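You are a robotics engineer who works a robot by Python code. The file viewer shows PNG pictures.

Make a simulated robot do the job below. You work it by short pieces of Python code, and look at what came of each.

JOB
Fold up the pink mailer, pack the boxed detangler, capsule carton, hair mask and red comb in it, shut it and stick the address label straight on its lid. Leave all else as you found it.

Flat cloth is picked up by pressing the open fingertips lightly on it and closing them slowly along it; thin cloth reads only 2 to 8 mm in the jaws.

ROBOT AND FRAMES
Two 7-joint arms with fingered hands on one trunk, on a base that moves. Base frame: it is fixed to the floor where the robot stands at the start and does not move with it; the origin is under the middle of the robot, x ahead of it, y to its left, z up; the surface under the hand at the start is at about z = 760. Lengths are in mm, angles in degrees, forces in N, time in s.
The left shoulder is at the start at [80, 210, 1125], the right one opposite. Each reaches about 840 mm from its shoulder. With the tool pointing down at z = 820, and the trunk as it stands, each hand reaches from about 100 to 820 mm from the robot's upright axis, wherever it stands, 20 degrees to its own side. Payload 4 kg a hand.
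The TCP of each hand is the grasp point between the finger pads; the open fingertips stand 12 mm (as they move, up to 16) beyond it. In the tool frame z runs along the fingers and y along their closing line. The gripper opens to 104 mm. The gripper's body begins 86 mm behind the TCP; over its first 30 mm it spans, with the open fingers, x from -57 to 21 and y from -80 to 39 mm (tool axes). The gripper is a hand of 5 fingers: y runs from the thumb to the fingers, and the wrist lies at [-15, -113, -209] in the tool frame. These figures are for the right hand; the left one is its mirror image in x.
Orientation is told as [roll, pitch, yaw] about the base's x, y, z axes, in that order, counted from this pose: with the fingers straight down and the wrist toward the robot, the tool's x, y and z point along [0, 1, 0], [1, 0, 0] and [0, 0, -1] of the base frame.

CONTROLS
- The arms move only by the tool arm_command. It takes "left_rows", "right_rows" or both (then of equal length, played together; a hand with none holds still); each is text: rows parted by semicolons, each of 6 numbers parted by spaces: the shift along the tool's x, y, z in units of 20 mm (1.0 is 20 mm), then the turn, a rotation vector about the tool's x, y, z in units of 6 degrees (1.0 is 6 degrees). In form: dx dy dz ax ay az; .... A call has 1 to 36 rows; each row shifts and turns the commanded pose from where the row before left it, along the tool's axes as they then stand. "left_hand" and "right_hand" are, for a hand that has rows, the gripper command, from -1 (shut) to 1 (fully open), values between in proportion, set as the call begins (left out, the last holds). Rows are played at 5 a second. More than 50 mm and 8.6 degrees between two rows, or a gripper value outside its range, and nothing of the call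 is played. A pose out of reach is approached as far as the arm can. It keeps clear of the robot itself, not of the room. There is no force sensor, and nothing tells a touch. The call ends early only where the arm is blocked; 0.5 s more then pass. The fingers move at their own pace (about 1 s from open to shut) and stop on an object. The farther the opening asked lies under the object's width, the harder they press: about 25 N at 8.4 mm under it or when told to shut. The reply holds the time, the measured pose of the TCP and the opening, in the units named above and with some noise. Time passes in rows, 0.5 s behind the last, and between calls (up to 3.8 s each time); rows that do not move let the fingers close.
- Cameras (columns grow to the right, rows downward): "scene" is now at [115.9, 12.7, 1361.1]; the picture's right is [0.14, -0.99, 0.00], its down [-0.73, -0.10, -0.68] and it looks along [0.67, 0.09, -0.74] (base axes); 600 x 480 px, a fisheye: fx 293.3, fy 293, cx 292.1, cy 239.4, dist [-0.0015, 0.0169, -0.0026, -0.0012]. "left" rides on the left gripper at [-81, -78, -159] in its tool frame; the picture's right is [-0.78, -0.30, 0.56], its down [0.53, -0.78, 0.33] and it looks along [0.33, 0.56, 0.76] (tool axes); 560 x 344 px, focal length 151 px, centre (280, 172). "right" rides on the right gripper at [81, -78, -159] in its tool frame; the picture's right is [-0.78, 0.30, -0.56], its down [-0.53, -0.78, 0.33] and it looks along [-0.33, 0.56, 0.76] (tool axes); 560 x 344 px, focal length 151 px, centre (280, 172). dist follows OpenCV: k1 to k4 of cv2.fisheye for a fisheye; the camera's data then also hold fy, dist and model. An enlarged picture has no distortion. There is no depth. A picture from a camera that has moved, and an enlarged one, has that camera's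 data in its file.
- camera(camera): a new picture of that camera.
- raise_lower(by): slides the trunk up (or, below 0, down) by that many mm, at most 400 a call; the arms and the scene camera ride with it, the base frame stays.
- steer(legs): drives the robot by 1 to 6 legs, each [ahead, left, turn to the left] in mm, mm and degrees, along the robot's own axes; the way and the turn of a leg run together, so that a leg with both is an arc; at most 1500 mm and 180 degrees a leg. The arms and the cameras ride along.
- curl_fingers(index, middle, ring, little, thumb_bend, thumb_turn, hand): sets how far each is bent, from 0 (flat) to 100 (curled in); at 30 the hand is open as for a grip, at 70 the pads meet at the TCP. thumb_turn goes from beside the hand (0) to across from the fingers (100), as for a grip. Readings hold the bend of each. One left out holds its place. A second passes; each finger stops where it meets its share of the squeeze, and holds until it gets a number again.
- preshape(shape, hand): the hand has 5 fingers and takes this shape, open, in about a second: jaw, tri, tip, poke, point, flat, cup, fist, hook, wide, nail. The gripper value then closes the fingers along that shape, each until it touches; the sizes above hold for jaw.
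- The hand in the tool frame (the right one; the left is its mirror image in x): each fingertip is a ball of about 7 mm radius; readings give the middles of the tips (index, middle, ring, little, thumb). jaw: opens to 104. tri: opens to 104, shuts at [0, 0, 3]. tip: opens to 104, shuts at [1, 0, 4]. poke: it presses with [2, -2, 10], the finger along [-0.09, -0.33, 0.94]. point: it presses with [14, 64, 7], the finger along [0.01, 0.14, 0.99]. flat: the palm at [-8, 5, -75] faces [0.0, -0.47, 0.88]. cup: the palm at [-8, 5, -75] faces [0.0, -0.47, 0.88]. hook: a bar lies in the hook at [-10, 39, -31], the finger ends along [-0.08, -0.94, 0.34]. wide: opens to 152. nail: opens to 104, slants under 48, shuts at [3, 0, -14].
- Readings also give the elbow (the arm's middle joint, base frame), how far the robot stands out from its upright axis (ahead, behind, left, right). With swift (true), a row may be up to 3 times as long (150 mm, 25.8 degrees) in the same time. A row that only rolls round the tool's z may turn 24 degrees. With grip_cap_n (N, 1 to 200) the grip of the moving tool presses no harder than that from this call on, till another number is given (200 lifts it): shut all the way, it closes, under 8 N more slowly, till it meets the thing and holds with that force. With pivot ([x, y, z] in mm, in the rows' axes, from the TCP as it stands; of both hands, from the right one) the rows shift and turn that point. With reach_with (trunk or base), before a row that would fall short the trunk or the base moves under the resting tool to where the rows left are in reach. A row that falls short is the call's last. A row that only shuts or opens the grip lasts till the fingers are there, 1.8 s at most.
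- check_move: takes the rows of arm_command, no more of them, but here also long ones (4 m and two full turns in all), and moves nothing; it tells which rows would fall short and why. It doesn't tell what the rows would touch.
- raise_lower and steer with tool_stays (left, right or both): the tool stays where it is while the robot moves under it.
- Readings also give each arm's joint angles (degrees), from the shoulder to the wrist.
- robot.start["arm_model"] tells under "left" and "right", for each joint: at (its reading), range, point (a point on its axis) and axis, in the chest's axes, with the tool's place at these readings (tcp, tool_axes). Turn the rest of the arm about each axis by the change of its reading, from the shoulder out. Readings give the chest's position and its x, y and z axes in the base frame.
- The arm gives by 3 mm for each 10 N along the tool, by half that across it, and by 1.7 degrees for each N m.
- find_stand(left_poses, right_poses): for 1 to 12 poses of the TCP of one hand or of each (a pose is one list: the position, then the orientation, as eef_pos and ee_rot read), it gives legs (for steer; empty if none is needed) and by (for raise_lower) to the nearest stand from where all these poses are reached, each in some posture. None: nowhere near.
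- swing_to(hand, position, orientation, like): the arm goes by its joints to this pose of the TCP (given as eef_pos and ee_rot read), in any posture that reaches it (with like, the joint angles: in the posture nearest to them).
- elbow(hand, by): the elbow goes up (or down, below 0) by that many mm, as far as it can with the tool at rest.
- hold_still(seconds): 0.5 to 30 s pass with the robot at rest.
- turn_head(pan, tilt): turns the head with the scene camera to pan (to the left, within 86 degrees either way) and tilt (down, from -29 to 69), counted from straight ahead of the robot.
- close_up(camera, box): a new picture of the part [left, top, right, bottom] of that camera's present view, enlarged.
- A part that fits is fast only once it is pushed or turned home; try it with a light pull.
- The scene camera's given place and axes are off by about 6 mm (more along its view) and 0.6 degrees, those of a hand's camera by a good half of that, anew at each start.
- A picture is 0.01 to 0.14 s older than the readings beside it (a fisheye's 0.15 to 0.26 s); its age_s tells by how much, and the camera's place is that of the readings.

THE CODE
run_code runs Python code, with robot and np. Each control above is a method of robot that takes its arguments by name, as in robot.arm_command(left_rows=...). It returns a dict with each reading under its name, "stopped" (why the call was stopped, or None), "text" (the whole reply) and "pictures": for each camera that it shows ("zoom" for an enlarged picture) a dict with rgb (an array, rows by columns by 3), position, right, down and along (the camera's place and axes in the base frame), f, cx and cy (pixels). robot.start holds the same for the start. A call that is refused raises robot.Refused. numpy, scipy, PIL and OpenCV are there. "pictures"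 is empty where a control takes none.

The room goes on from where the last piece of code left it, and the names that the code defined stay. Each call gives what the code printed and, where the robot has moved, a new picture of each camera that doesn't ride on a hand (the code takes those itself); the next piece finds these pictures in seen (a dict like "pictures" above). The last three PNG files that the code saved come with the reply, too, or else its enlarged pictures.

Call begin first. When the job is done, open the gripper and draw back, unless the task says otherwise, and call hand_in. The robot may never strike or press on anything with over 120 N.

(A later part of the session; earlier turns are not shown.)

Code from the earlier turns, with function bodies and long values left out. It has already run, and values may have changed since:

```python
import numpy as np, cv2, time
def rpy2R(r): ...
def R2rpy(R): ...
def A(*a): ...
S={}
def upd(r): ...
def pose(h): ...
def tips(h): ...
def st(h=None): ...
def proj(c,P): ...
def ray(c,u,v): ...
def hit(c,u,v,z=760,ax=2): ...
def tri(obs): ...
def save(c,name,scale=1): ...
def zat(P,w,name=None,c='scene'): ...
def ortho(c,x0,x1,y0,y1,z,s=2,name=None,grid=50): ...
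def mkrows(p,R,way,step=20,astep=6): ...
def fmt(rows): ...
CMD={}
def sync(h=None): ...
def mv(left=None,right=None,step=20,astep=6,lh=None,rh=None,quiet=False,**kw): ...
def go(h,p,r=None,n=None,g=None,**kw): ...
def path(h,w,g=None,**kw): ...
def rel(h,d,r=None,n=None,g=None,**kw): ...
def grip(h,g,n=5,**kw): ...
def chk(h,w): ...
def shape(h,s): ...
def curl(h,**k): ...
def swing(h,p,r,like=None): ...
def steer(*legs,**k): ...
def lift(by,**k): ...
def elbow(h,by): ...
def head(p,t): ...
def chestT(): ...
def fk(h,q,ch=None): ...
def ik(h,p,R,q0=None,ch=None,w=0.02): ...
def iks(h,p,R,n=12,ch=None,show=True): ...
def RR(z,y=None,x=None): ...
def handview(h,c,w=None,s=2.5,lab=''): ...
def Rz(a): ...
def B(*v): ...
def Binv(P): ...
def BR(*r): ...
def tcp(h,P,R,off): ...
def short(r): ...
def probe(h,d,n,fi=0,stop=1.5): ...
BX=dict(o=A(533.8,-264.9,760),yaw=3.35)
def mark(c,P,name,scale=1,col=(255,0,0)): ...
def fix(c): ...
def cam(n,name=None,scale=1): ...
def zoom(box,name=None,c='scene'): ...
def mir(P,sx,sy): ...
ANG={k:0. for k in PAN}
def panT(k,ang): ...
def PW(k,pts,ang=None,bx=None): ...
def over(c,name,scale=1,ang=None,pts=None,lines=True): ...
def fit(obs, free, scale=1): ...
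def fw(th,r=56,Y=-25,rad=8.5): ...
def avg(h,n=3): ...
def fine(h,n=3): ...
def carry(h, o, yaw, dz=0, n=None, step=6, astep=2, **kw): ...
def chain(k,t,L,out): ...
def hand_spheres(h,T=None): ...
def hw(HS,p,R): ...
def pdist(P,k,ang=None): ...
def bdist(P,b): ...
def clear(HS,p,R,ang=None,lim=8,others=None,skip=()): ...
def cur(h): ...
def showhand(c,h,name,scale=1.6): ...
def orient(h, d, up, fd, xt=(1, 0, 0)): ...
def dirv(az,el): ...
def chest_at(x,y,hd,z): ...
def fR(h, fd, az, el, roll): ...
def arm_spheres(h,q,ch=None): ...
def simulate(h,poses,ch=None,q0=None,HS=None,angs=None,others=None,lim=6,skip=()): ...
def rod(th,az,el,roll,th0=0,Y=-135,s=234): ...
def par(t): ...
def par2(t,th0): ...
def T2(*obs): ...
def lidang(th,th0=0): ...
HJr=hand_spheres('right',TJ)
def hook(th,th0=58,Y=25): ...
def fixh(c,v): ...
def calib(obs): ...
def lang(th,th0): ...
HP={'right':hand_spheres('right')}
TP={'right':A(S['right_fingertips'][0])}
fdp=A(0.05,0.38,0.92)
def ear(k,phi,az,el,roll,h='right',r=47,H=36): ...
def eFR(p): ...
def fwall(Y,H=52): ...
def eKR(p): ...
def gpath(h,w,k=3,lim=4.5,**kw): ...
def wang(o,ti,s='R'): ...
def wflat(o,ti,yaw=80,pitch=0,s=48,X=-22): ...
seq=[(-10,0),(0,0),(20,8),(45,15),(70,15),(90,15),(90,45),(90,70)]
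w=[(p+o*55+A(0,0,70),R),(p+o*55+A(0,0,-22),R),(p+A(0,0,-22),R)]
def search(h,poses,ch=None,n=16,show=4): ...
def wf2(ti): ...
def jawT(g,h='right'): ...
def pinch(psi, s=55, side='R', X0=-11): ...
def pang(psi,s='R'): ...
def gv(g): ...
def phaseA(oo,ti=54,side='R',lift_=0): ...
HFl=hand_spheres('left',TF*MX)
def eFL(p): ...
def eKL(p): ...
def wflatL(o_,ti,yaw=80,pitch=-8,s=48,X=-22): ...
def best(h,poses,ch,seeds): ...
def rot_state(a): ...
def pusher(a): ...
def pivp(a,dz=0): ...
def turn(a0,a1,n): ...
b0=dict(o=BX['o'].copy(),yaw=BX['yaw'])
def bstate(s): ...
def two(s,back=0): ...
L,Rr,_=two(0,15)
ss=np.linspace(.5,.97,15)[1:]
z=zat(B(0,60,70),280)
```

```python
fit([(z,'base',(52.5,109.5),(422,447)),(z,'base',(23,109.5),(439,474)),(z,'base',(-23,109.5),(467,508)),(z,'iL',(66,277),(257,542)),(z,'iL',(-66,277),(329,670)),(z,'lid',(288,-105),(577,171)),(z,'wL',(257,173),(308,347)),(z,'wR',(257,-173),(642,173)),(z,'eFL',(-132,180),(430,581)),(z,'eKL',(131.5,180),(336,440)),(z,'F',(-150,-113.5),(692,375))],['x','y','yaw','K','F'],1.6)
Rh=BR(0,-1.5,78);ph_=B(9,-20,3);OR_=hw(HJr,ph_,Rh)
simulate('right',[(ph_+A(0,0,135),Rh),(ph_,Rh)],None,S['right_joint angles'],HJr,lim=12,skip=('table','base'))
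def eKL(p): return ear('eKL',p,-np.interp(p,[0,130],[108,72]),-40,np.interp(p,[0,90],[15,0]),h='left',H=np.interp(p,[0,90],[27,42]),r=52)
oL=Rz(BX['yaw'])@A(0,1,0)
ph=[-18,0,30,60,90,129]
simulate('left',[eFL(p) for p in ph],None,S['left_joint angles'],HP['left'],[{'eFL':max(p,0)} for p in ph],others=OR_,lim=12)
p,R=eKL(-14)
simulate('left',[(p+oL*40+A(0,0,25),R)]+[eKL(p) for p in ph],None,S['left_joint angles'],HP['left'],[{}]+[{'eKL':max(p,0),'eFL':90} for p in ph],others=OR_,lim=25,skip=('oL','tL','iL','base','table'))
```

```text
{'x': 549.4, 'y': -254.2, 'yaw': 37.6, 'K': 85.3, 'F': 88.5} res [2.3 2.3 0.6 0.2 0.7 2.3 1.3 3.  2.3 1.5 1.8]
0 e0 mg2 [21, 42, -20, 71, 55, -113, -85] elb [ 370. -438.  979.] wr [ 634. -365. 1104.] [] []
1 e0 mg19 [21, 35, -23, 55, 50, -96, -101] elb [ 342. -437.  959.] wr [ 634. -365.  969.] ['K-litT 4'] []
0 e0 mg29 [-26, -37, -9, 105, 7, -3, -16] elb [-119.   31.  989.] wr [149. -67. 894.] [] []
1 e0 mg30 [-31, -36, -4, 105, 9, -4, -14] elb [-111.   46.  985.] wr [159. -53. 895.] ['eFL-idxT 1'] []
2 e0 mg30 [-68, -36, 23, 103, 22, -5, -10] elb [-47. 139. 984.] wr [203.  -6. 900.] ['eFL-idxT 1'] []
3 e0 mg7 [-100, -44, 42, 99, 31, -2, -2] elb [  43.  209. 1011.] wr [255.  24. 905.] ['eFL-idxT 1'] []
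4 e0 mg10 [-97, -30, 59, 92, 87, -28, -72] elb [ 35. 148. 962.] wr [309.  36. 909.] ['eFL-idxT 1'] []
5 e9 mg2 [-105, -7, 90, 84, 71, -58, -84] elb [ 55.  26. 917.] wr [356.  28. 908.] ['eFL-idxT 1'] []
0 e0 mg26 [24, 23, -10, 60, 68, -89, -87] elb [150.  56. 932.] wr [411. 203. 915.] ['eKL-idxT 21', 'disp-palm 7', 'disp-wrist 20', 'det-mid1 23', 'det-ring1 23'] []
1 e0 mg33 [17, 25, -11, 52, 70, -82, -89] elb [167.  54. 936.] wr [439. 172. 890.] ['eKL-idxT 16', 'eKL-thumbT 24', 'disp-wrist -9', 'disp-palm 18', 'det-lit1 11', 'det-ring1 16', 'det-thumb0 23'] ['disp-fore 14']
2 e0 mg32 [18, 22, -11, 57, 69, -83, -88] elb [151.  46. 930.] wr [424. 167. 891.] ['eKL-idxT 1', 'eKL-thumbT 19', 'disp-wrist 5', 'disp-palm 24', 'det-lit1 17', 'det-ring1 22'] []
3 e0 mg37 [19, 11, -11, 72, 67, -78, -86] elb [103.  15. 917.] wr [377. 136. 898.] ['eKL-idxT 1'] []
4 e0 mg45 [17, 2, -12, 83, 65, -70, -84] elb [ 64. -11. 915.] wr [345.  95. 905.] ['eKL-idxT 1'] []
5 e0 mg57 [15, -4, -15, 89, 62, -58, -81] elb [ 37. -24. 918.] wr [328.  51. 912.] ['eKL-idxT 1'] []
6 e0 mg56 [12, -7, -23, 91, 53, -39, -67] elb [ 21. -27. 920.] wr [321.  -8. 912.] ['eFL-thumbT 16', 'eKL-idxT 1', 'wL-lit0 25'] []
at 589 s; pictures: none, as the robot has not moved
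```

```python
def eKL(p): return ear('eKL',p,-np.interp(p,[0,130],[104,75]),np.interp(p,[0,60],[-54,-42]),np.interp(p,[0,90],[12,0]),h='left',H=np.interp(p,[0,90],[27,42]),r=52)
def eFL(p): return ear('eFL',p,-np.interp(p,[0,130],[74,100]),-42,0,h='left',H=np.interp(p,[0,90],[29,42]),r=52)
p,R=eKL(-12)
simulate('left',[(p+oL*35+A(0,0,30),R)]+[eKL(p) for p in [-12,0,30,60,129]],None,S['left_joint angles'],HP['left'],[{}]+[{'eKL':max(p,0),'eFL':90} for p in [-12,0,30,60,129]],others=OR_,lim=25,skip=('oL','tL','iL','base','table'))
path('right',[(ph_+A(0,0,125),Rh),(ph_+A(0,0,27),Rh)],step=25);fine('right')
go('right',ph_+A(0,0,1),Rh,step=8);print(Binv(tips('right')).round(1))
p,R=eFL(-20);w=[(p+A(0,0,120),R),(p,R)]
r=chk('left',w+[eFL(t) for t in range(-10,131,20)])
```

```text
0 e0 mg28 [26, 21, -19, 76, 56, -87, -74] elb [138.  54. 928.] wr [413. 164. 979.] ['eKL-idxT 16'] []
1 e0 mg36 [21, 22, -21, 69, 57, -79, -75] elb [147.  52. 930.] wr [435. 136. 949.] ['eKL-idxT 11', 'eKL-thumbT 17'] []
2 e0 mg35 [21, 19, -21, 72, 56, -80, -74] elb [137.  46. 927.] wr [425. 132. 950.] ['eKL-idxT 1', 'eKL-thumbT 14'] []
3 e0 mg39 [23, 10, -19, 80, 59, -76, -78] elb [ 97.  17. 917.] wr [379. 118. 933.] ['eKL-idxT 1', 'eKL-thumbT 23'] []
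4 e0 mg46 [23, 1, -19, 85, 62, -69, -82] elb [ 62. -11. 915.] wr [345.  91. 914.] ['eKL-idxT 1'] []
5 e0 mg56 [18, -5, -28, 91, 51, -44, -66] elb [ 33. -25. 918.] wr [332.  -0. 920.] ['eFL-thumbT 18', 'eKL-idxT 1', 'wL-lit0 18', 'wL-palm 22', 'wL-ring0 24'] []
  >> right hand out of reach, approached as far as the arm can: row 9 (row 9: joint 1 at its end (1 is at the shoulder); short by 18.0 mm and 6.0 degrees)
right [537.9, -328.0, 881.8] [-3.3, -9.3, 95.0] err [-30.9 -63.5  91.8] aerr [  8.4  -1.1 -20.9] gap 97.0
Traceback (most recent call last):
  File "code94", line 6, in <module>
    path('right',[(ph_+A(0,0,125),Rh),(ph_+A(0,0,27),Rh)],step=25);fine('right')
                                                                   ~~~~^^^^^^^^^
  File "code25", line 8, in fine
    tp,tR=CMD[h];CMD[h]=avg(h,n);go(h,tp,tR,n=2)
                                 ~~^^^^^^^^^^^^^
Refused: row 1 steps farther than a row can; nothing moved
at 595 s; pictures: scene
```

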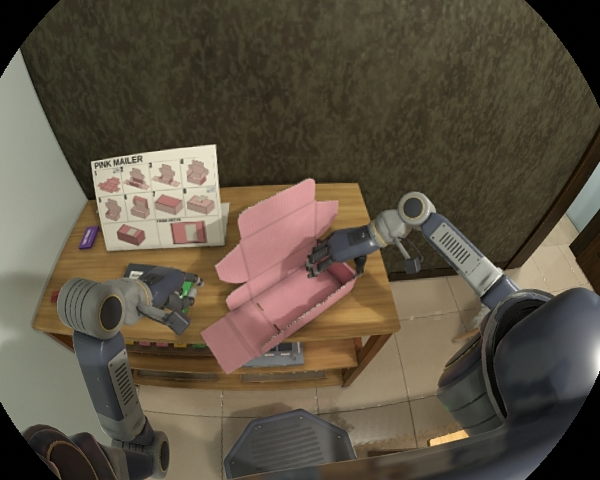

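```python
_mv=mv
class Short(Exception): pass
def mv(left=None,right=None,**kw):
    ok=_mv(left=left,right=right,**kw)
    if (not ok) or 'out of reach' in S['text']:
        if left is not None: sync('left')
        if right is not None: sync('right')
        raise Short('move fell short')
    return ok
sync('right');st('right')
search('right',[pose('right'),(ph_+A(0,0,125),Rh),(ph_,Rh)],n=14,show=6);
```

```text
right [537.9, -328.2, 881.7] [-3.6, -9.4, 94.8] gap 97.0 q [-106.4, -57.3, 91.8, 89.7, 99.4, -70.1, -72.7] elb [299.6, -638.4, 1053.2]
t 595.2 stopped None base [53.5, -231.8, 15.0] chest [55.7, -230.3, 1214.0]
  mg 37 [70, 78, -108, 89, -54, 51, 98] elb [ 339. -667. 1159.] [ 434. -544. 1105.]
  mg 5 [40, 25, -21, 89, 59, -108, -80] elb [ 284. -467.  935.] [ 345. -450.  962.]
  mg 3 [35, 25, -14, 89, 56, -110, -81] elb [ 285. -454.  933.] [ 342. -439.  958.]
  mg 2 [29, 24, -6, 89, 53, -112, -83] elb [ 287. -440.  932.] [ 341. -432.  957.]
  mg 2 [29, 24, -6, 89, -127, 112, 97] elb [ 287. -440.  932.] [ 341. -432.  957.]
  mg 2 [25, 24, -1, 89, 51, -113, -84] elb [ 288. -431.  932.] [ 341. -432.  957.]
at 595 s; pictures: none, as the robot has not moved
```

```python
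path('right',[(A(490,-370,940),rpy2R([0,-10,70])),(A(400,-470,1000),rpy2R([0,-10,50]))],step=25)
o_=iks('right',[410,-480,1000],rpy2R([0,-10,55]),12)
```

```text
right [402.4, -468.5, 1000.9] [-0.2, -10.1, 50.3] err [2.4 1.5 0.9] aerr [-0.  -0.2  0.3] gap 97.0
  mg 19 [-56. -47. 109. 123.  96. -95. -44.] elb [  99. -612. 1003.] wr [ 337. -610. 1186.]
  mg 18 [-56. -48. 109. 123.  97. -94. -44.] elb [  96. -614. 1007.] wr [ 337. -610. 1186.]
  mg 18 [-56. -48. 108. 123.  97. -94. -44.] elb [  95. -615. 1008.] wr [ 337. -610. 1186.]
  mg 12 [-54. -54. 104. 123. 100. -87. -45.] elb [  79. -631. 1034.] wr [ 337. -610. 1186.]
  mg 12 [-53. -54. 103. 123. 100. -87. -45.] elb [  79. -632. 1035.] wr [ 337. -610. 1186.]
at 600 s; pictures: scene
```

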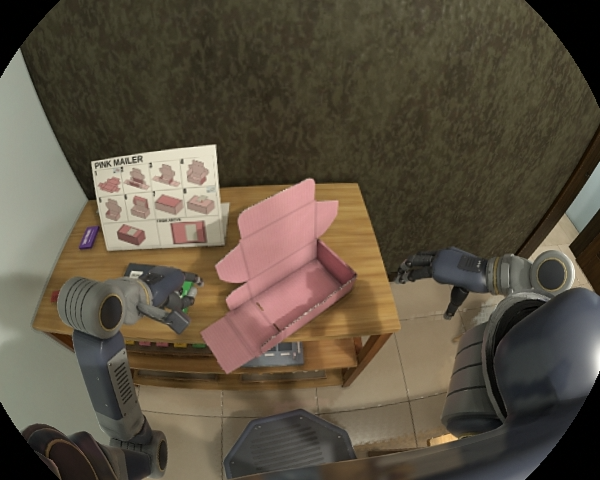

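```python
pf=A(470,-500,940);Rf=rpy2R([0,-5,100])
q,e=ik('right',pf,Rf,[70,78,-108,89,-54,51,98]);print(q.round(0),e,fk('right',q)[2][3].round(0))
simulate('right',[(pf,Rf),(ph_+A(0,0,125),Rh),(ph_,Rh)],None,q)
swing('right',pf,Rf,like=q)
r=chk('right',[(ph_+A(0,0,125),Rh),(ph_,Rh)])
```

```text
[  93.   89. -105.   91.  -48.   77.   82.] 0.0049851095534993286 [ 229. -712. 1214.]
0 e0 mg14 [93, 89, -105, 91, -48, 77, 82] elb [ 229. -712. 1214.] wr [ 508. -627. 1139.]  []
1 e0 mg42 [44, 82, -105, 70, -52, 67, 93] elb [ 436. -576. 1178.] wr [ 634. -365. 1094.]  []
2 e0 mg38 [39, 67, -109, 55, -55, 62, 81] elb [ 433. -544. 1105.] wr [ 634. -365.  969.]  []
right [469.8, -499.8, 940.8] [-0.1, -4.7, 100.1] gap 97.0 q [93.6, 89.2, -104.6, 91.4, -48.2, 77.1, 82.3] elb [227.9, -712.9, 1215.2]
t 611.1 stopped None base [53.5, -231.8, 15.0] chest [56.4, -232.6, 1214.9]
every row is in reach
right fingertips at the last pose, as now bent (base frame): [[538.0, -215.0, 762.0], [553.0, -206.0, 761.0], [568.0, -198.0, 764.0], [584.0, -198.0, 782.0], [595.0, -318.0, 759.0]]
at 611 s; pictures: scene
```

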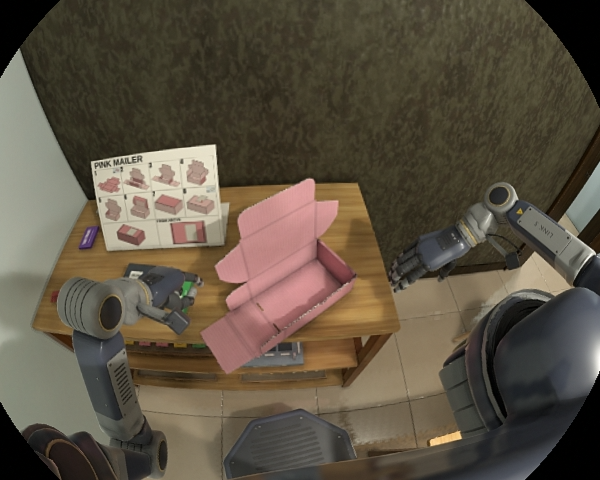

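```python
path('right',[(ph_+A(0,0,125),Rh),(ph_+A(0,0,27),Rh)],step=25);fine('right')
go('right',ph_+A(0,0,1),Rh,step=8);print(Binv(tips('right')).round(1))
p,R=eFL(-20);w=[(p+A(0,0,120),R),(p,R)]
r=chk('left',w+[eFL(t) for t in range(-10,131,20)])
if 'every row' in r['text']: path('left',w,step=25);fine('left',2);st('left')
z=zat(B(0,80,50),200);over(z,'a.png',1.6,pts=np.r_[tips('left'),tips('right')])
```

```text
right [567.8, -266.7, 787.6] [0.0, -1.9, 115.5] err [-1.  -2.2 -2.4] aerr [ 0.4  0.2 -0.1] gap 97.0
right [569.3, -262.9, 790.8] [0.2, -1.4, 115.5] err [0.5 1.6 0.8] aerr [-0.2  0.1 -0.1] gap 97.0
right [569.0, -261.8, 772.0] [0.0, -1.9, 115.4] err [0.2 2.7 8. ] aerr [ 0.4  0.2 -0.2] gap 96.1
[[ 16.2  39.3  11. ]
 [ 33.8  37.8   9.9]
 [ 51.1  34.5  13.2]
 [ 63.2  25.4  30.2]
 [ -2.2 -78.3   8.9]]
every row is in reach
left fingertips at the last pose, as now bent (base frame): [[472.0, -202.0, 803.0], [448.0, -115.0, 825.0], [459.0, -104.0, 829.0], [468.0, -95.0, 833.0], [448.0, -169.0, 813.0]]
left [329.6, -143.2, 760.8] [2.2, -25.5, -34.8] err [-5.3  0.5 -2.1] aerr [0.1 0.  0.4] gap 0.0
left [335.9, -143.5, 762.2] [1.8, -25.7, -35.2] err [ 1.   0.2 -0.7] aerr [-0.3  0.1 -0.1] gap 0.0
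left [335.9, -143.5, 762.2] [1.8, -25.7, -35.2] gap 0.0 q [6.2, -35.7, -12.1, 105.8, 62.6, -39.7, -89.4] elb [-101.4, -72.4, 979.6]
t 626.0 stopped None base [53.5, -231.8, 15.0] chest [54.1, -232.1, 1214.7]
at 626 s; pictures: scene, a.png
```

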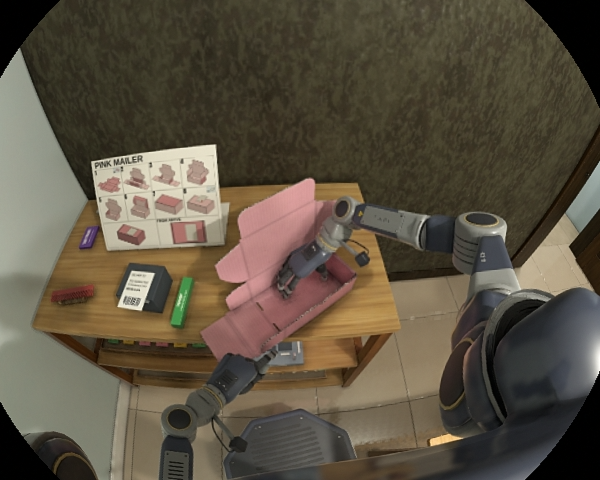

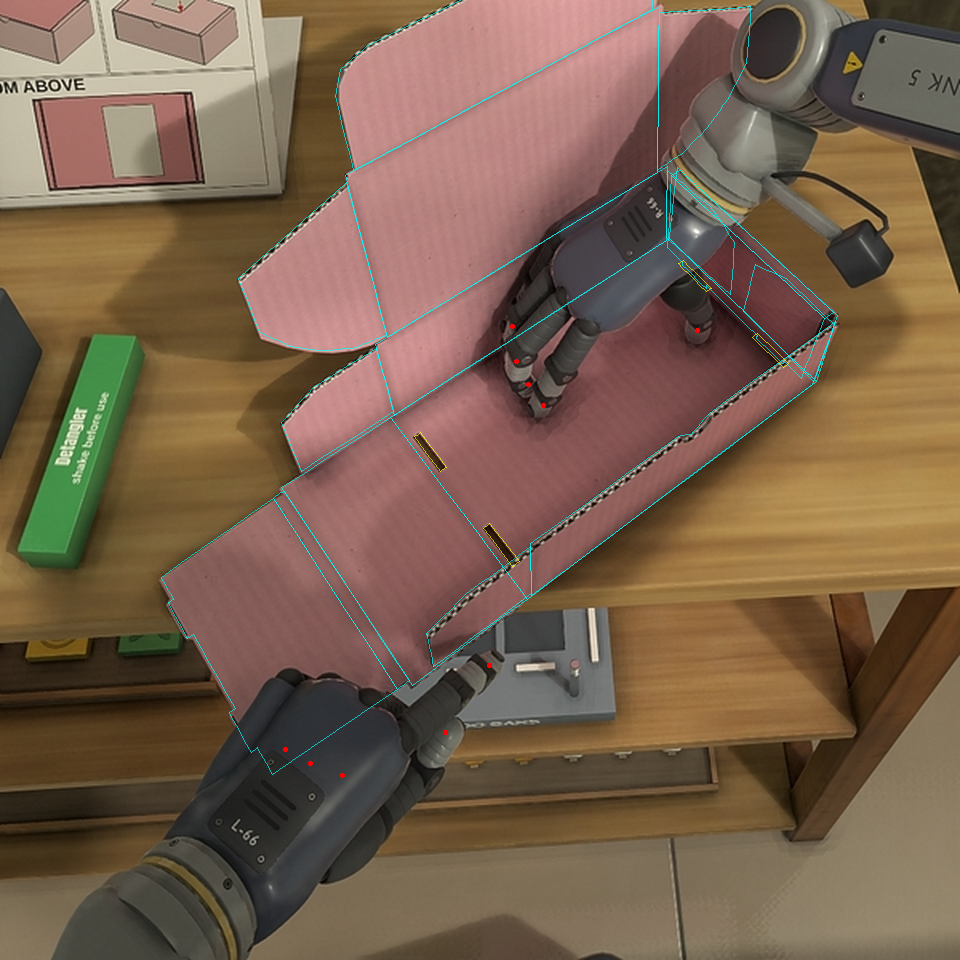

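```python
ok=gpath('left',[(*eFL(t),1) for t in range(-12,61,6)],k=3,lim=4)
ANG['eFL']=60
z=zat(B(0,80,50),160);over(z,'a.png',1.4,pts=np.r_[tips('left'),tips('right')])
```

```text
RESISTANCE at 8 of 13 [4.1 0.5 1.6]
at 633 s; pictures: scene, a.png
```

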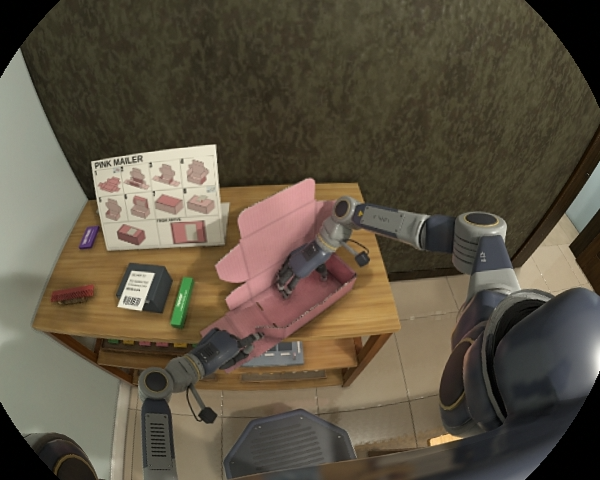

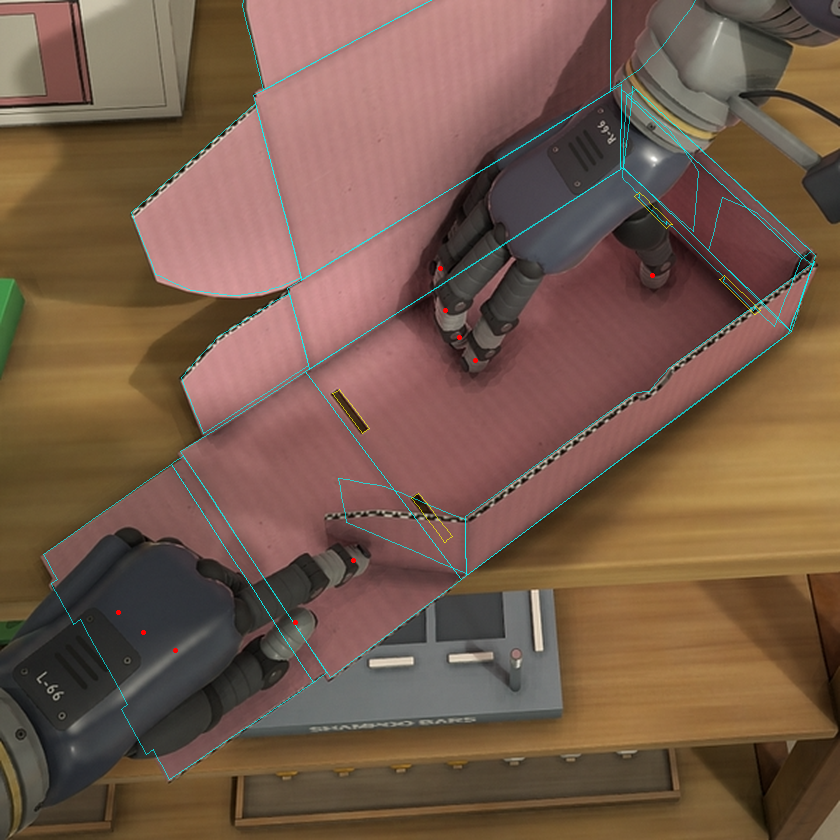

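```python
ok=gpath('left',[(*eFL(t),1) for t in list(range(42,127,6))],k=3,lim=6)
ANG['eFL']=127
z=zat(B(0,80,50),160);over(z,'a.png',1.4,pts=np.r_[tips('left'),tips('right')])
if ok:
    path('left',[(*eFL(t),1) for t in range(120,70,-7)]+[(eFL(71)[0]+oL*30+A(0,0,10),None)])
    ANG['eFL']=90
    z=zat(B(0,80,50),160);over(z,'b.png',1.4,pts=np.r_[tips('left'),tips('right')])
    p,R=eKL(-12);w=[(p+oL*35+A(0,0,30),R),(p,R)]
    r=chk('left',w+[eKL(t) for t in range(0,131,20)])
```

```text
left done [460.8, -143.4, 778.1] [-1.8 -1.5 -0.6]
left [401.2, -82.8, 786.1] [1.8, -25.9, -49.6] err [2.6 1.9 1. ] aerr [-0.4  0.  -0.3] gap 96.0
every row is in reach
left fingertips at the last pose, as now bent (base frame): [[516.0, -162.0, 807.0], [461.0, -91.0, 829.0], [468.0, -76.0, 833.0], [472.0, -64.0, 838.0], [482.0, -141.0, 818.0]]
at 645 s; pictures: scene, a.png, b.png
```

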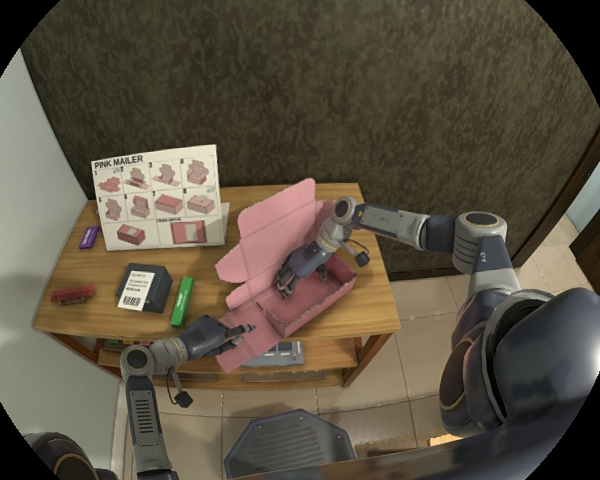

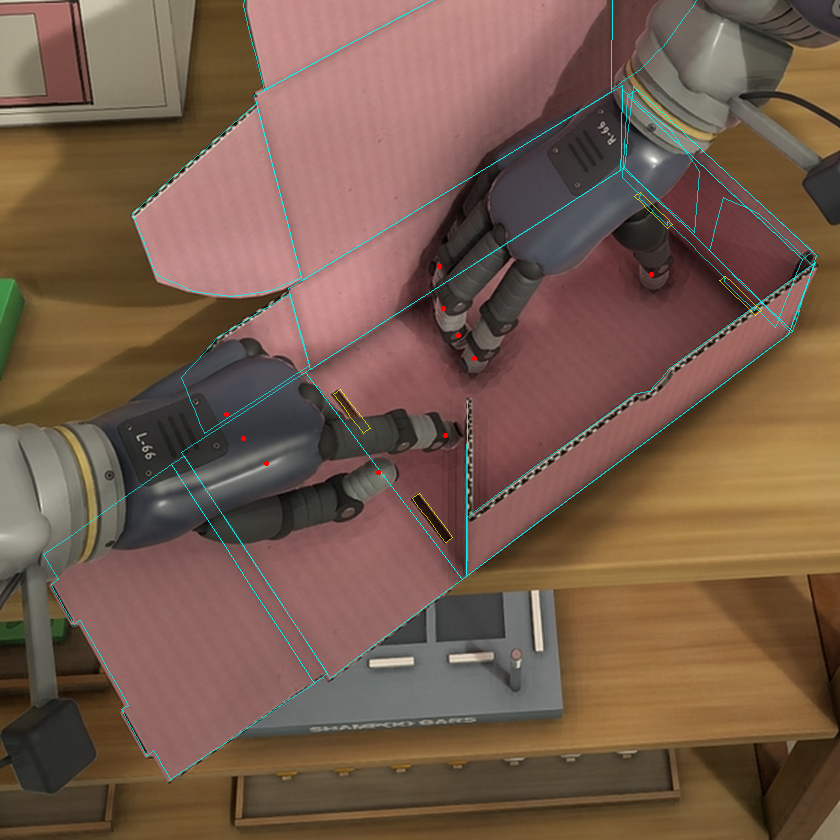

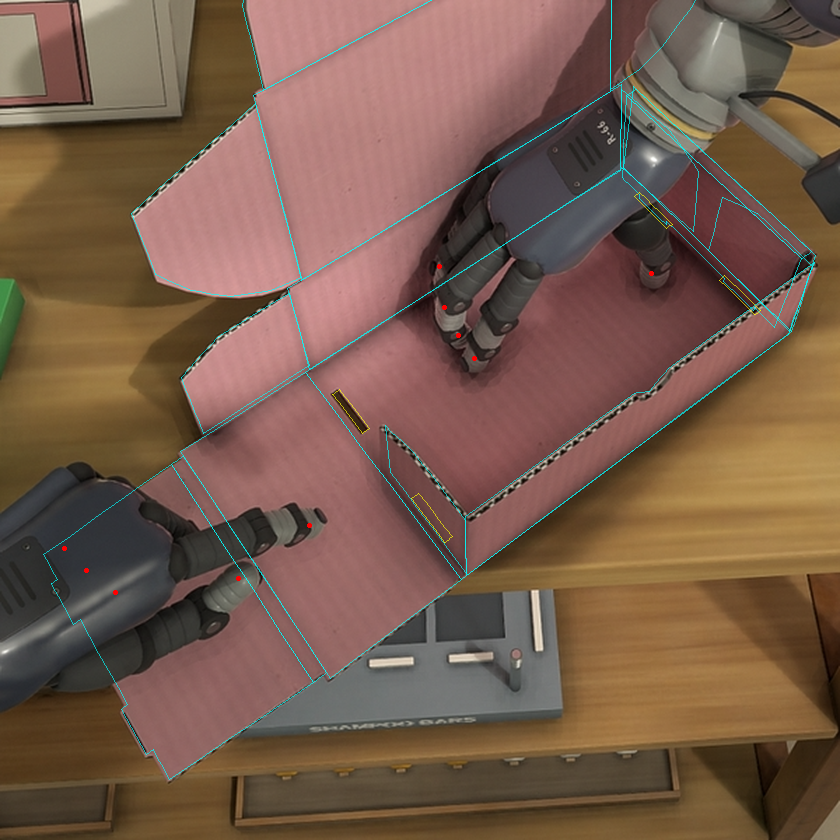

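```python
pm=CMD['left'][0]+oL*30+A(0,0,25)
path('left',[(pm,None),(p+oL*42+A(0,0,30),R),(p,R)],step=15)
ok=gpath('left',[(*eKL(t),1) for t in range(-6,46,6)],k=3,lim=6)
ANG['eKL']=42
z=zat(B(0,80,50),160);over(z,'a.png',1.4,pts=np.r_[tips('left'),tips('right')])
```

```text
left [505.1, -9.2, 771.9] [-5.0, -12.9, -53.9] err [4.5 0.5 0.3] aerr [-0.2  0.1 -0. ] gap 96.0
left done [467.7, -45.9, 774.1] [-0.7 -0.1  0.1]
at 655 s; pictures: scene, a.png
```

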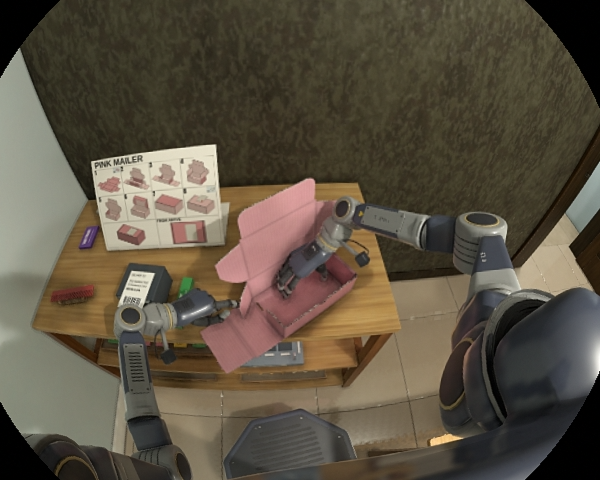

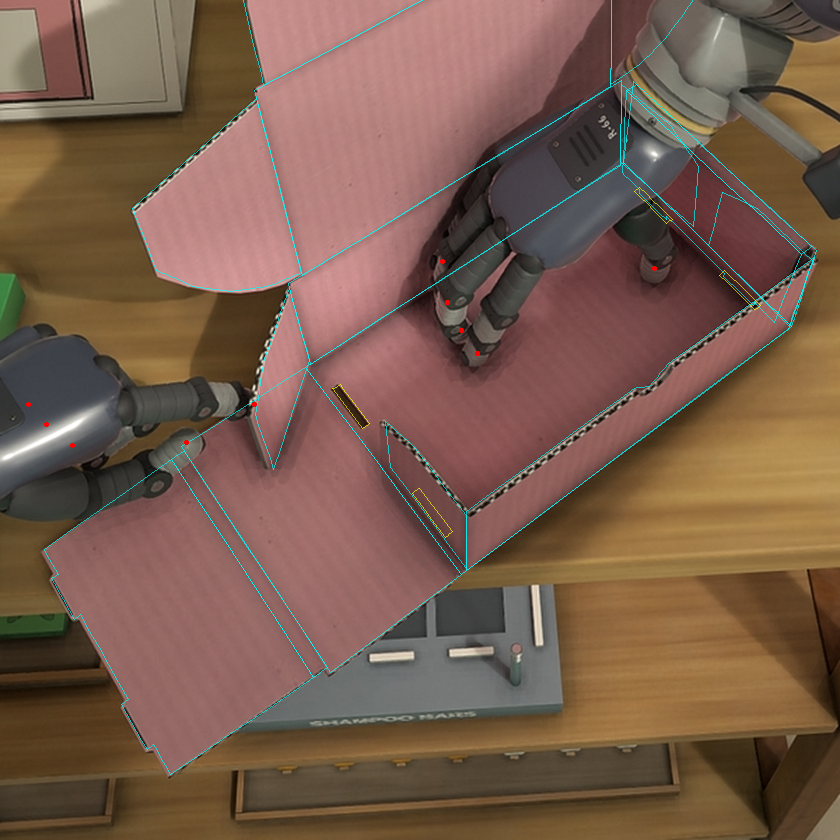

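```python
ok=gpath('left',[(*eKL(t),1) for t in list(range(48,127,6))],k=3,lim=6)
if ok:
    path('left',[(*eKL(t),1) for t in range(120,70,-7)]+[(eKL(71)[0]+oL*35+A(0,0,15),None),(eKL(71)[0]+oL*70+A(0,0,80),None)])
    ANG['eKL']=90
    z=zat(B(0,80,50),160);over(z,'b.png',1.4,pts=np.r_[tips('left'),tips('right')])
    p,R=wflatL(0,0,X=-30)
    w=[(p+oL*55+A(0,0,70),R),(p+oL*55+A(0,0,-22),R),(p+A(0,0,-22),R)]
    simulate('left',w+[wflatL(*a,X=-30) for a in seq[1:]],None,S['left_joint angles'],HFl,[{}]*3+[wang(a[0],a[1],'L') for a in seq[1:]],lim=12,skip=('iL',))
    r=chk('left',w+[wflatL(*a,X=-30) for a in seq[1:]])
```

```text
left done [485.6, -118.1, 780.3] [ 0.5  0.4 -0.4]
left [423.7, -18.8, 857.2] [-0.3, -25.3, -46.7] err [6.1 0.4 0.5] aerr [-0.1  0.4 -0.1] gap 95.9
0 e0 mg24 [11, -24, 22, 114, 54, -91, -87] elb [-47. -76. 948.] wr [163. 137. 980.] [] []
1 e0 mg37 [10, -23, 20, 97, 54, -78, -99] elb [-44. -73. 946.] wr [163. 137. 888.] [] []
2 e0 mg43 [9, -23, 9, 98, 51, -69, -91] elb [-50. -68. 947.] wr [197.  93. 888.] [] []
3 e0 mg42 [9, -24, 9, 102, 50, -72, -88] elb [-53. -69. 949.] wr [197.  93. 910.] [] []
4 e0 mg34 [9, -25, 9, 113, 48, -78, -80] elb [-55. -69. 950.] wr [201.  88. 963.] [] []
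5 e0 mg25 [6, -21, 3, 122, 42, -81, -65] elb [-45. -56. 943.] wr [ 222.   60. 1017.] [] []
6 e0 mg23 [2, -15, -6, 124, 34, -80, -51] elb [-19. -35. 930.] wr [ 253.   20. 1047.] [] []
7 e0 mg27 [-3, -9, -13, 120, 27, -78, -40] elb [ 11. -18. 921.] wr [ 281.  -16. 1053.] [] []
8 e0 mg31 [-5, -6, -16, 116, 25, -74, -36] elb [ 25. -12. 918.] wr [ 297.  -37. 1044.] [] []
9 e0 mg35 [-6, -5, -17, 112, 24, -70, -35] elb [ 30. -10. 918.] wr [ 306.  -49. 1028.] [] []
every row is in reach
left fingertips at the last pose, as now bent (base frame): [[441.0, -207.0, 847.0], [400.0, -139.0, 892.0], [409.0, -125.0, 897.0], [416.0, -115.0, 902.0], [412.0, -187.0, 868.0]]
at 667 s; pictures: scene, b.png
```

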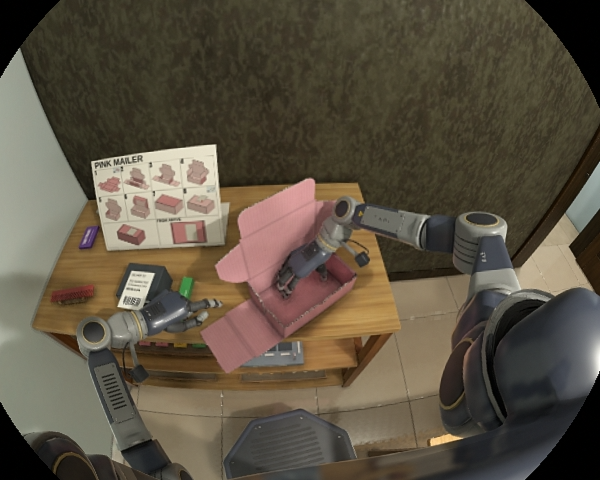

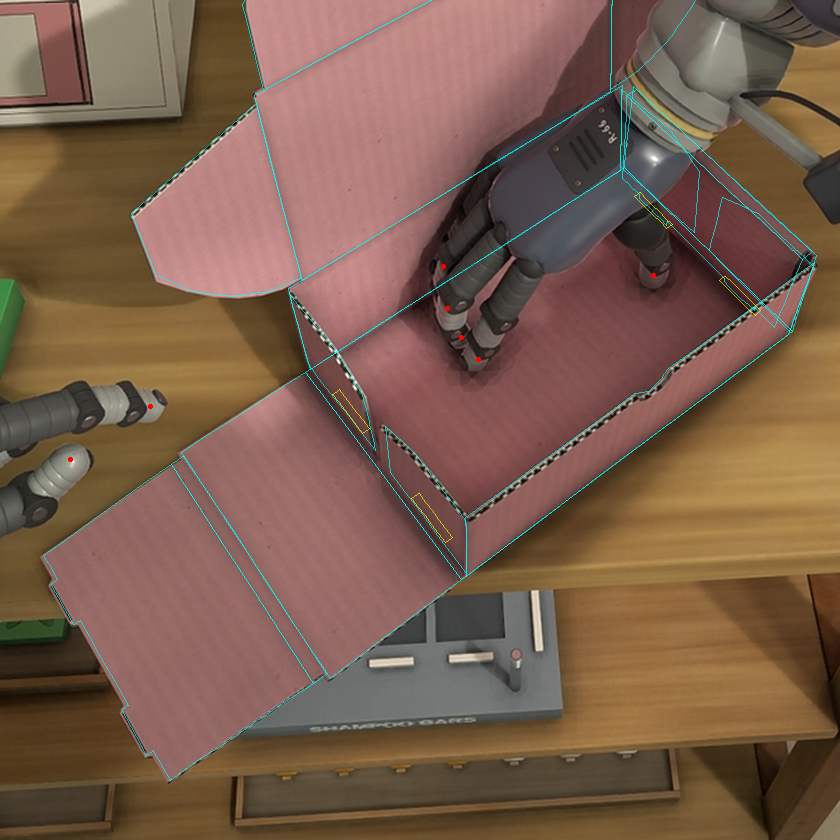

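```python
go('right',ph_+A(0,0,20),Rh)
ph2=B(2,-45,4);Rh2=BR(0,-2,80)
print(clear(hand_spheres('right',jawT(72)),ph2,Rh2,wang(90,115,'L'),22,skip=('base','table')))
grip('right',gv(72),n=3)
go('right',ph2+A(0,0,19),Rh2);go('right',ph2+A(0,0,2),Rh2,step=8);print(Binv(tips('right')).round(1))
shape('left','flat')
path('left',w[:1],step=20);fine('left')
path('left',w[1:],step=15)
ok=gpath('left',[(*wflatL(a,min(max(a,0)*0.3,8),X=np.interp(a,[20,85],[-30,-15])),1) for a in range(-5,86,5)],k=5,lim=6)
ANG.update(wang(85,8,'L'))
z=zat(B(0,80,70),180);over(z,'a.png',1.6,pts=np.r_[tips('left'),tips('right')])
```

```text
right [571.0, -260.4, 784.4] [0.2, -1.3, 115.7] err [2.2 4.1 1.4] aerr [-0.3  0.1  0.1] gap 95.0
['K-lit1 15', 'lid-lit0 21', 'eFR-thumb0 12', 'eKR-thumb1 17', 'oR-thumb0 15', 'tR-thumb0 13', 'tR-palm 21', 'iR-thumb0 8', 'iR-palm 21']
right [570.9, -260.7, 784.7] [0.3, -1.4, 115.6] err [2.1 3.8 1.7] aerr [-0.2  0.2  0. ] gap 71.8
right [579.3, -286.1, 784.4] [0.0, -1.8, 117.6] err [0.8 2.5 1.4] aerr [-0.2 -0.1  0. ] gap 71.7
right [578.9, -285.1, 774.5] [0.2, -1.1, 117.6] err [0.4 3.5 8.5] aerr [-0.9 -0.2  0. ] gap 71.7
[[  6.4   1.3  11. ]
 [ 22.4  -1.8  11.3]
 [ 39.2  -3.9  13.6]
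 [ 53.9  -6.1  27.9]
 [ -4.6 -87.7  10.6]]
left [261.0, 32.5, 789.3] [-0.4, -8.0, -42.9] err [3.6 2.4 0.8] aerr [-0.3  0.3 -0.5] gap 95.9
left [259.0, 30.4, 788.4] [0.2, -8.1, -42.4] err [ 1.6  0.3 -0.1] aerr [ 0.1 -0.2  0. ] gap 95.9
left [294.2, -13.5, 696.6] [0.2, -8.0, -42.4] err [ 3.2 -0.1  0.1] aerr [ 0.1 -0.1  0. ] gap 95.9
left done [380.1, -100.0, 860.2] [ 0.8 -0.5 -1. ]
at 687 s; pictures: scene, a.png
```

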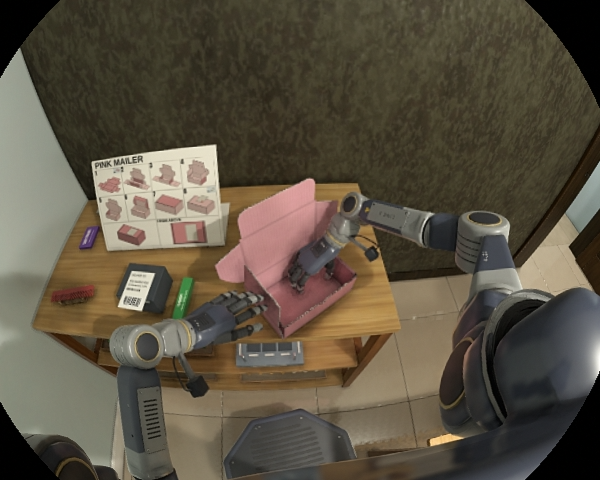

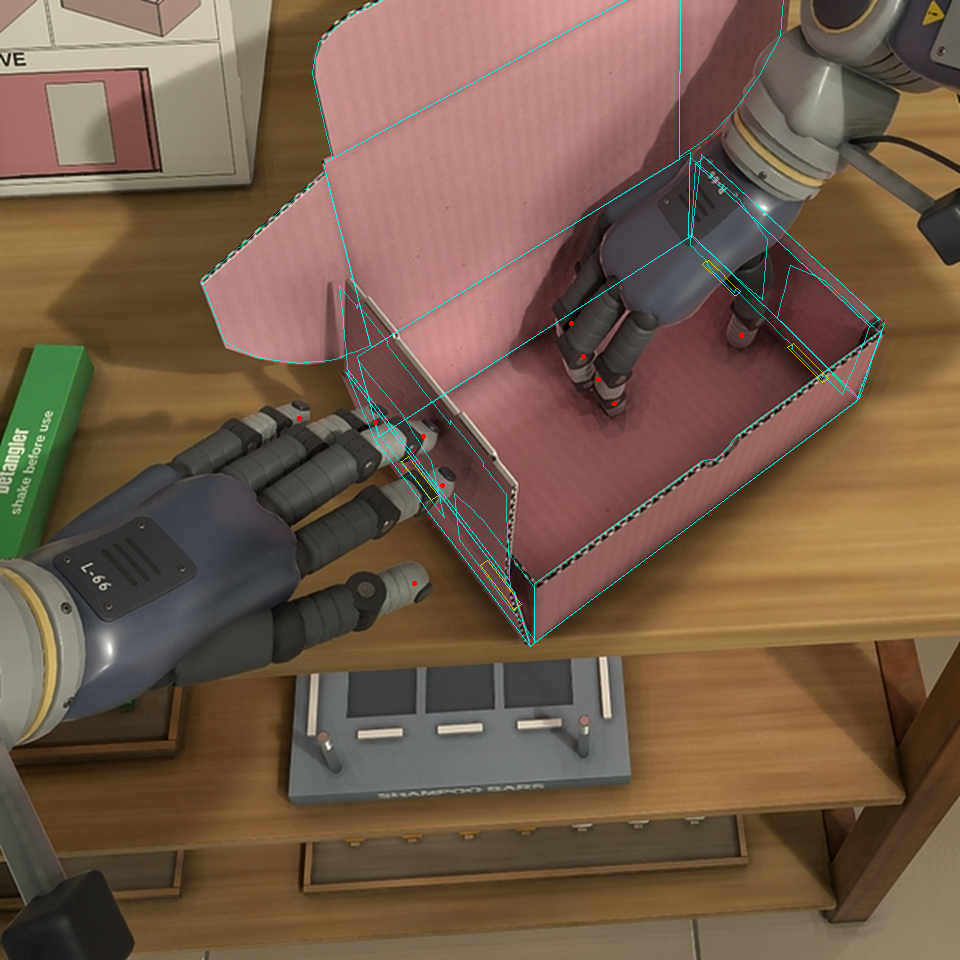

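```python
def wf2L(ti): return wflatL(90,ti,yaw=85,pitch=np.interp(ti,[0,90],[-8,12]),s=50,X=-12)
ok=gpath('left',[(*wf2L(a),1) for a in range(10,91,8)],k=4,lim=6)
ANG.update(wang(90,90,'L'))
z=zat(B(0,80,70),150);over(z,'a.png',1.4,pts=np.r_[tips('left')])
path('left',[(*wf2L(a),1) for a in range(80,9,-10)]+[(*wflatL(a,12,yaw=85,pitch=-8,s=50,X=-12),1) for a in range(85,63,-7)])
rel('left',oL*25+A(0,0,40))
shape('left','jaw')
ANG.update(wang(67,54,'L'))
z=zat(B(0,100,70),150);over(z,'b.png',1.4,pts=np.r_[tips('left')])
```

```text
left done [425.5, -141.3, 856.5] [-0.8  0.3  0.8]
left [359.8, -55.4, 851.4] [0.1, -8.0, -46.9] err [2.6 0.3 0.4] aerr [ 0.1 -0.1  0.5] gap 95.9
left [341.9, -36.7, 889.7] [0.1, -8.0, -46.9] err [-0.  -0.8 -1.3] aerr [ 0.1 -0.1  0.5] gap 95.9
at 696 s; pictures: scene, a.png, b.png
```

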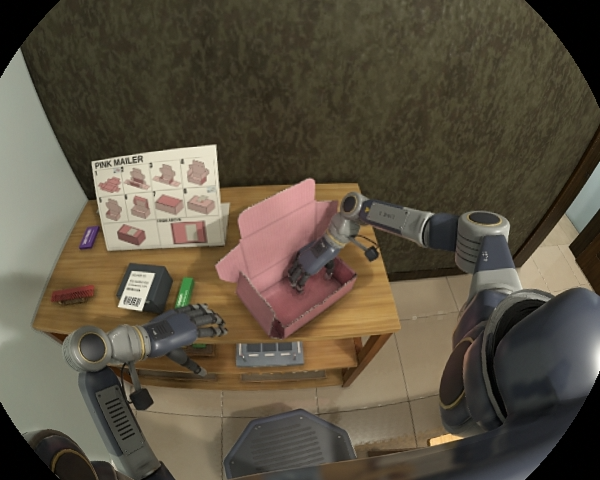

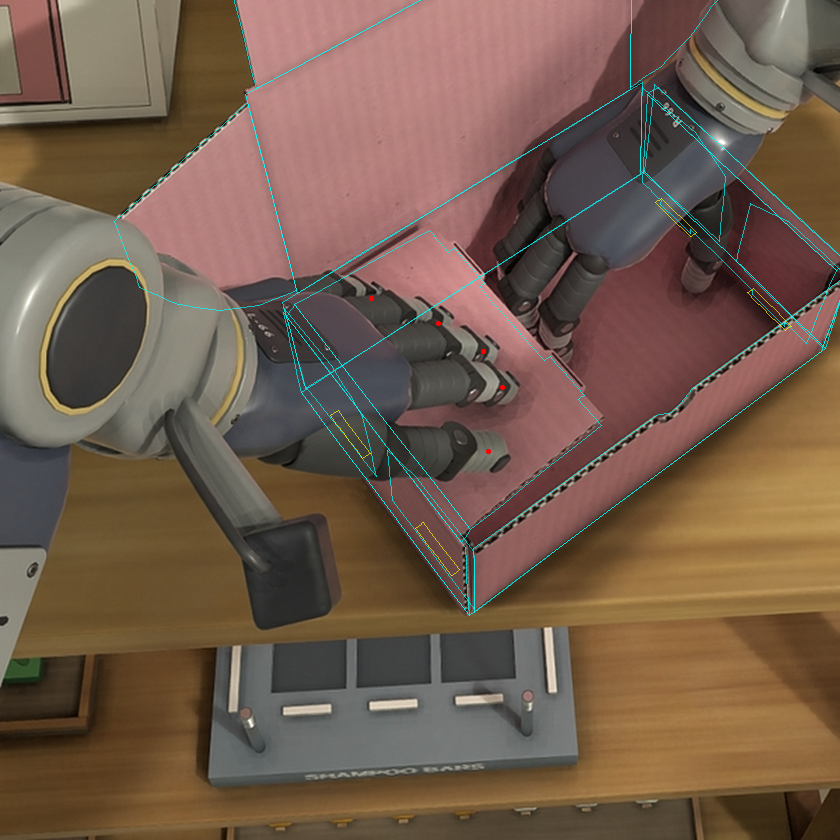

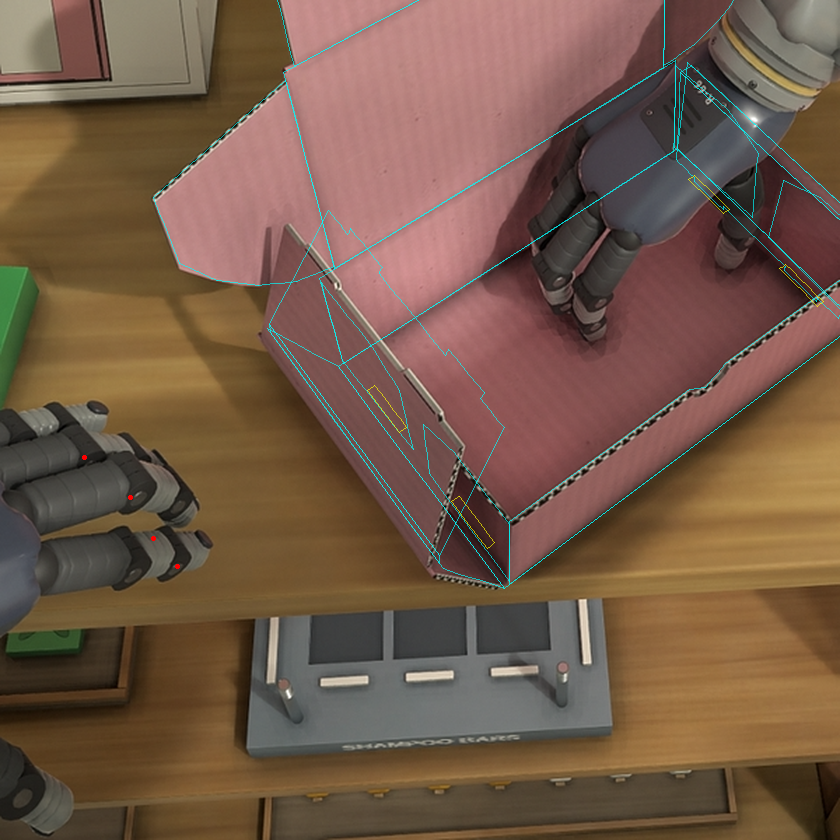

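```python
pa,Ra=phaseA(60,40,'L',lift_=15)
r=chk('left',[(pa+oL*35+A(0,0,10),Ra),(pa,Ra),pinch(0,side='L')[:2],pinch(90,side='L')[:2]])
path('left',[(pa+oL*35+A(0,0,10),Ra),(pa,Ra)],g=gv(63),step=15);fine('left')
ok=gpath('left',[(*phaseA(a,42,'L'),1) for a in range(62,91,4)]+[(*pinch(a,side='L')[:2],1) for a in (-38,-30,-22,-15,-7,0)],k=4,lim=6)
if ok:
  for psi in (15,30,38,45):
    p,R,g=pinch(psi,side='L');go('left',p+oL*1,R,n=2,g=gv(g),grip_cap_n=30)
ANG.update(wang(90,135,'L'))
print(Binv(tips('left')).round(1))
z=zat(B(0,80,60),130);over(z,'a.png',1.4,pts=np.r_[tips('left')]);over(cam('right'),'b.png',2)
```

```text
every row is in reach
left fingertips at the last pose, as now bent (base frame): [[507.0, -222.0, 786.0], [520.0, -211.0, 784.0], [536.0, -203.0, 789.0], [547.0, -192.0, 809.0], [435.0, -135.0, 789.0]]
left [416.9, -100.2, 870.4] [0.0, -38.7, -52.3] err [ 0.6 -1.  -1. ] aerr [0.2 0.2 0.1] gap 62.6
left [417.5, -97.9, 871.1] [0.2, -39.4, -52.3] err [ 1.2  1.3 -0.3] aerr [-0.2 -0.4  0.2] gap 62.6
left done [486.4, -186.8, 837.3] [ 0.8 -0.4  0.6]
left [486.5, -184.1, 828.1] [0.3, -19.7, -52.2] err [2.2 3.4 0.7] aerr [ 0.1 -0.3  0.3] gap 55.7
left [486.0, -183.5, 819.4] [0.3, -13.4, -52.1] err [2.4 3.1 1.5] aerr [ 0.1 -0.3  0.4] gap 51.1
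left [484.9, -183.3, 815.8] [0.3, -10.5, -52.3] err [2.2 2.2 2.7] aerr [-0.  -0.4  0.2] gap 46.4
left [484.8, -184.3, 810.5] [-0.1, -8.2, -52.2] err [ 3.1 -0.1  1.4] aerr [-0.4 -0.2  0.2] gap 45.9
[[-14.3  64.1  51.8]
 [  2.9  63.8  51.1]
 [ 19.3  68.4  54.8]
 [ 34.4  67.9  67.4]
 [ -8.9 124.9  43.2]]
at 709 s; pictures: scene, a.png, b.png
```

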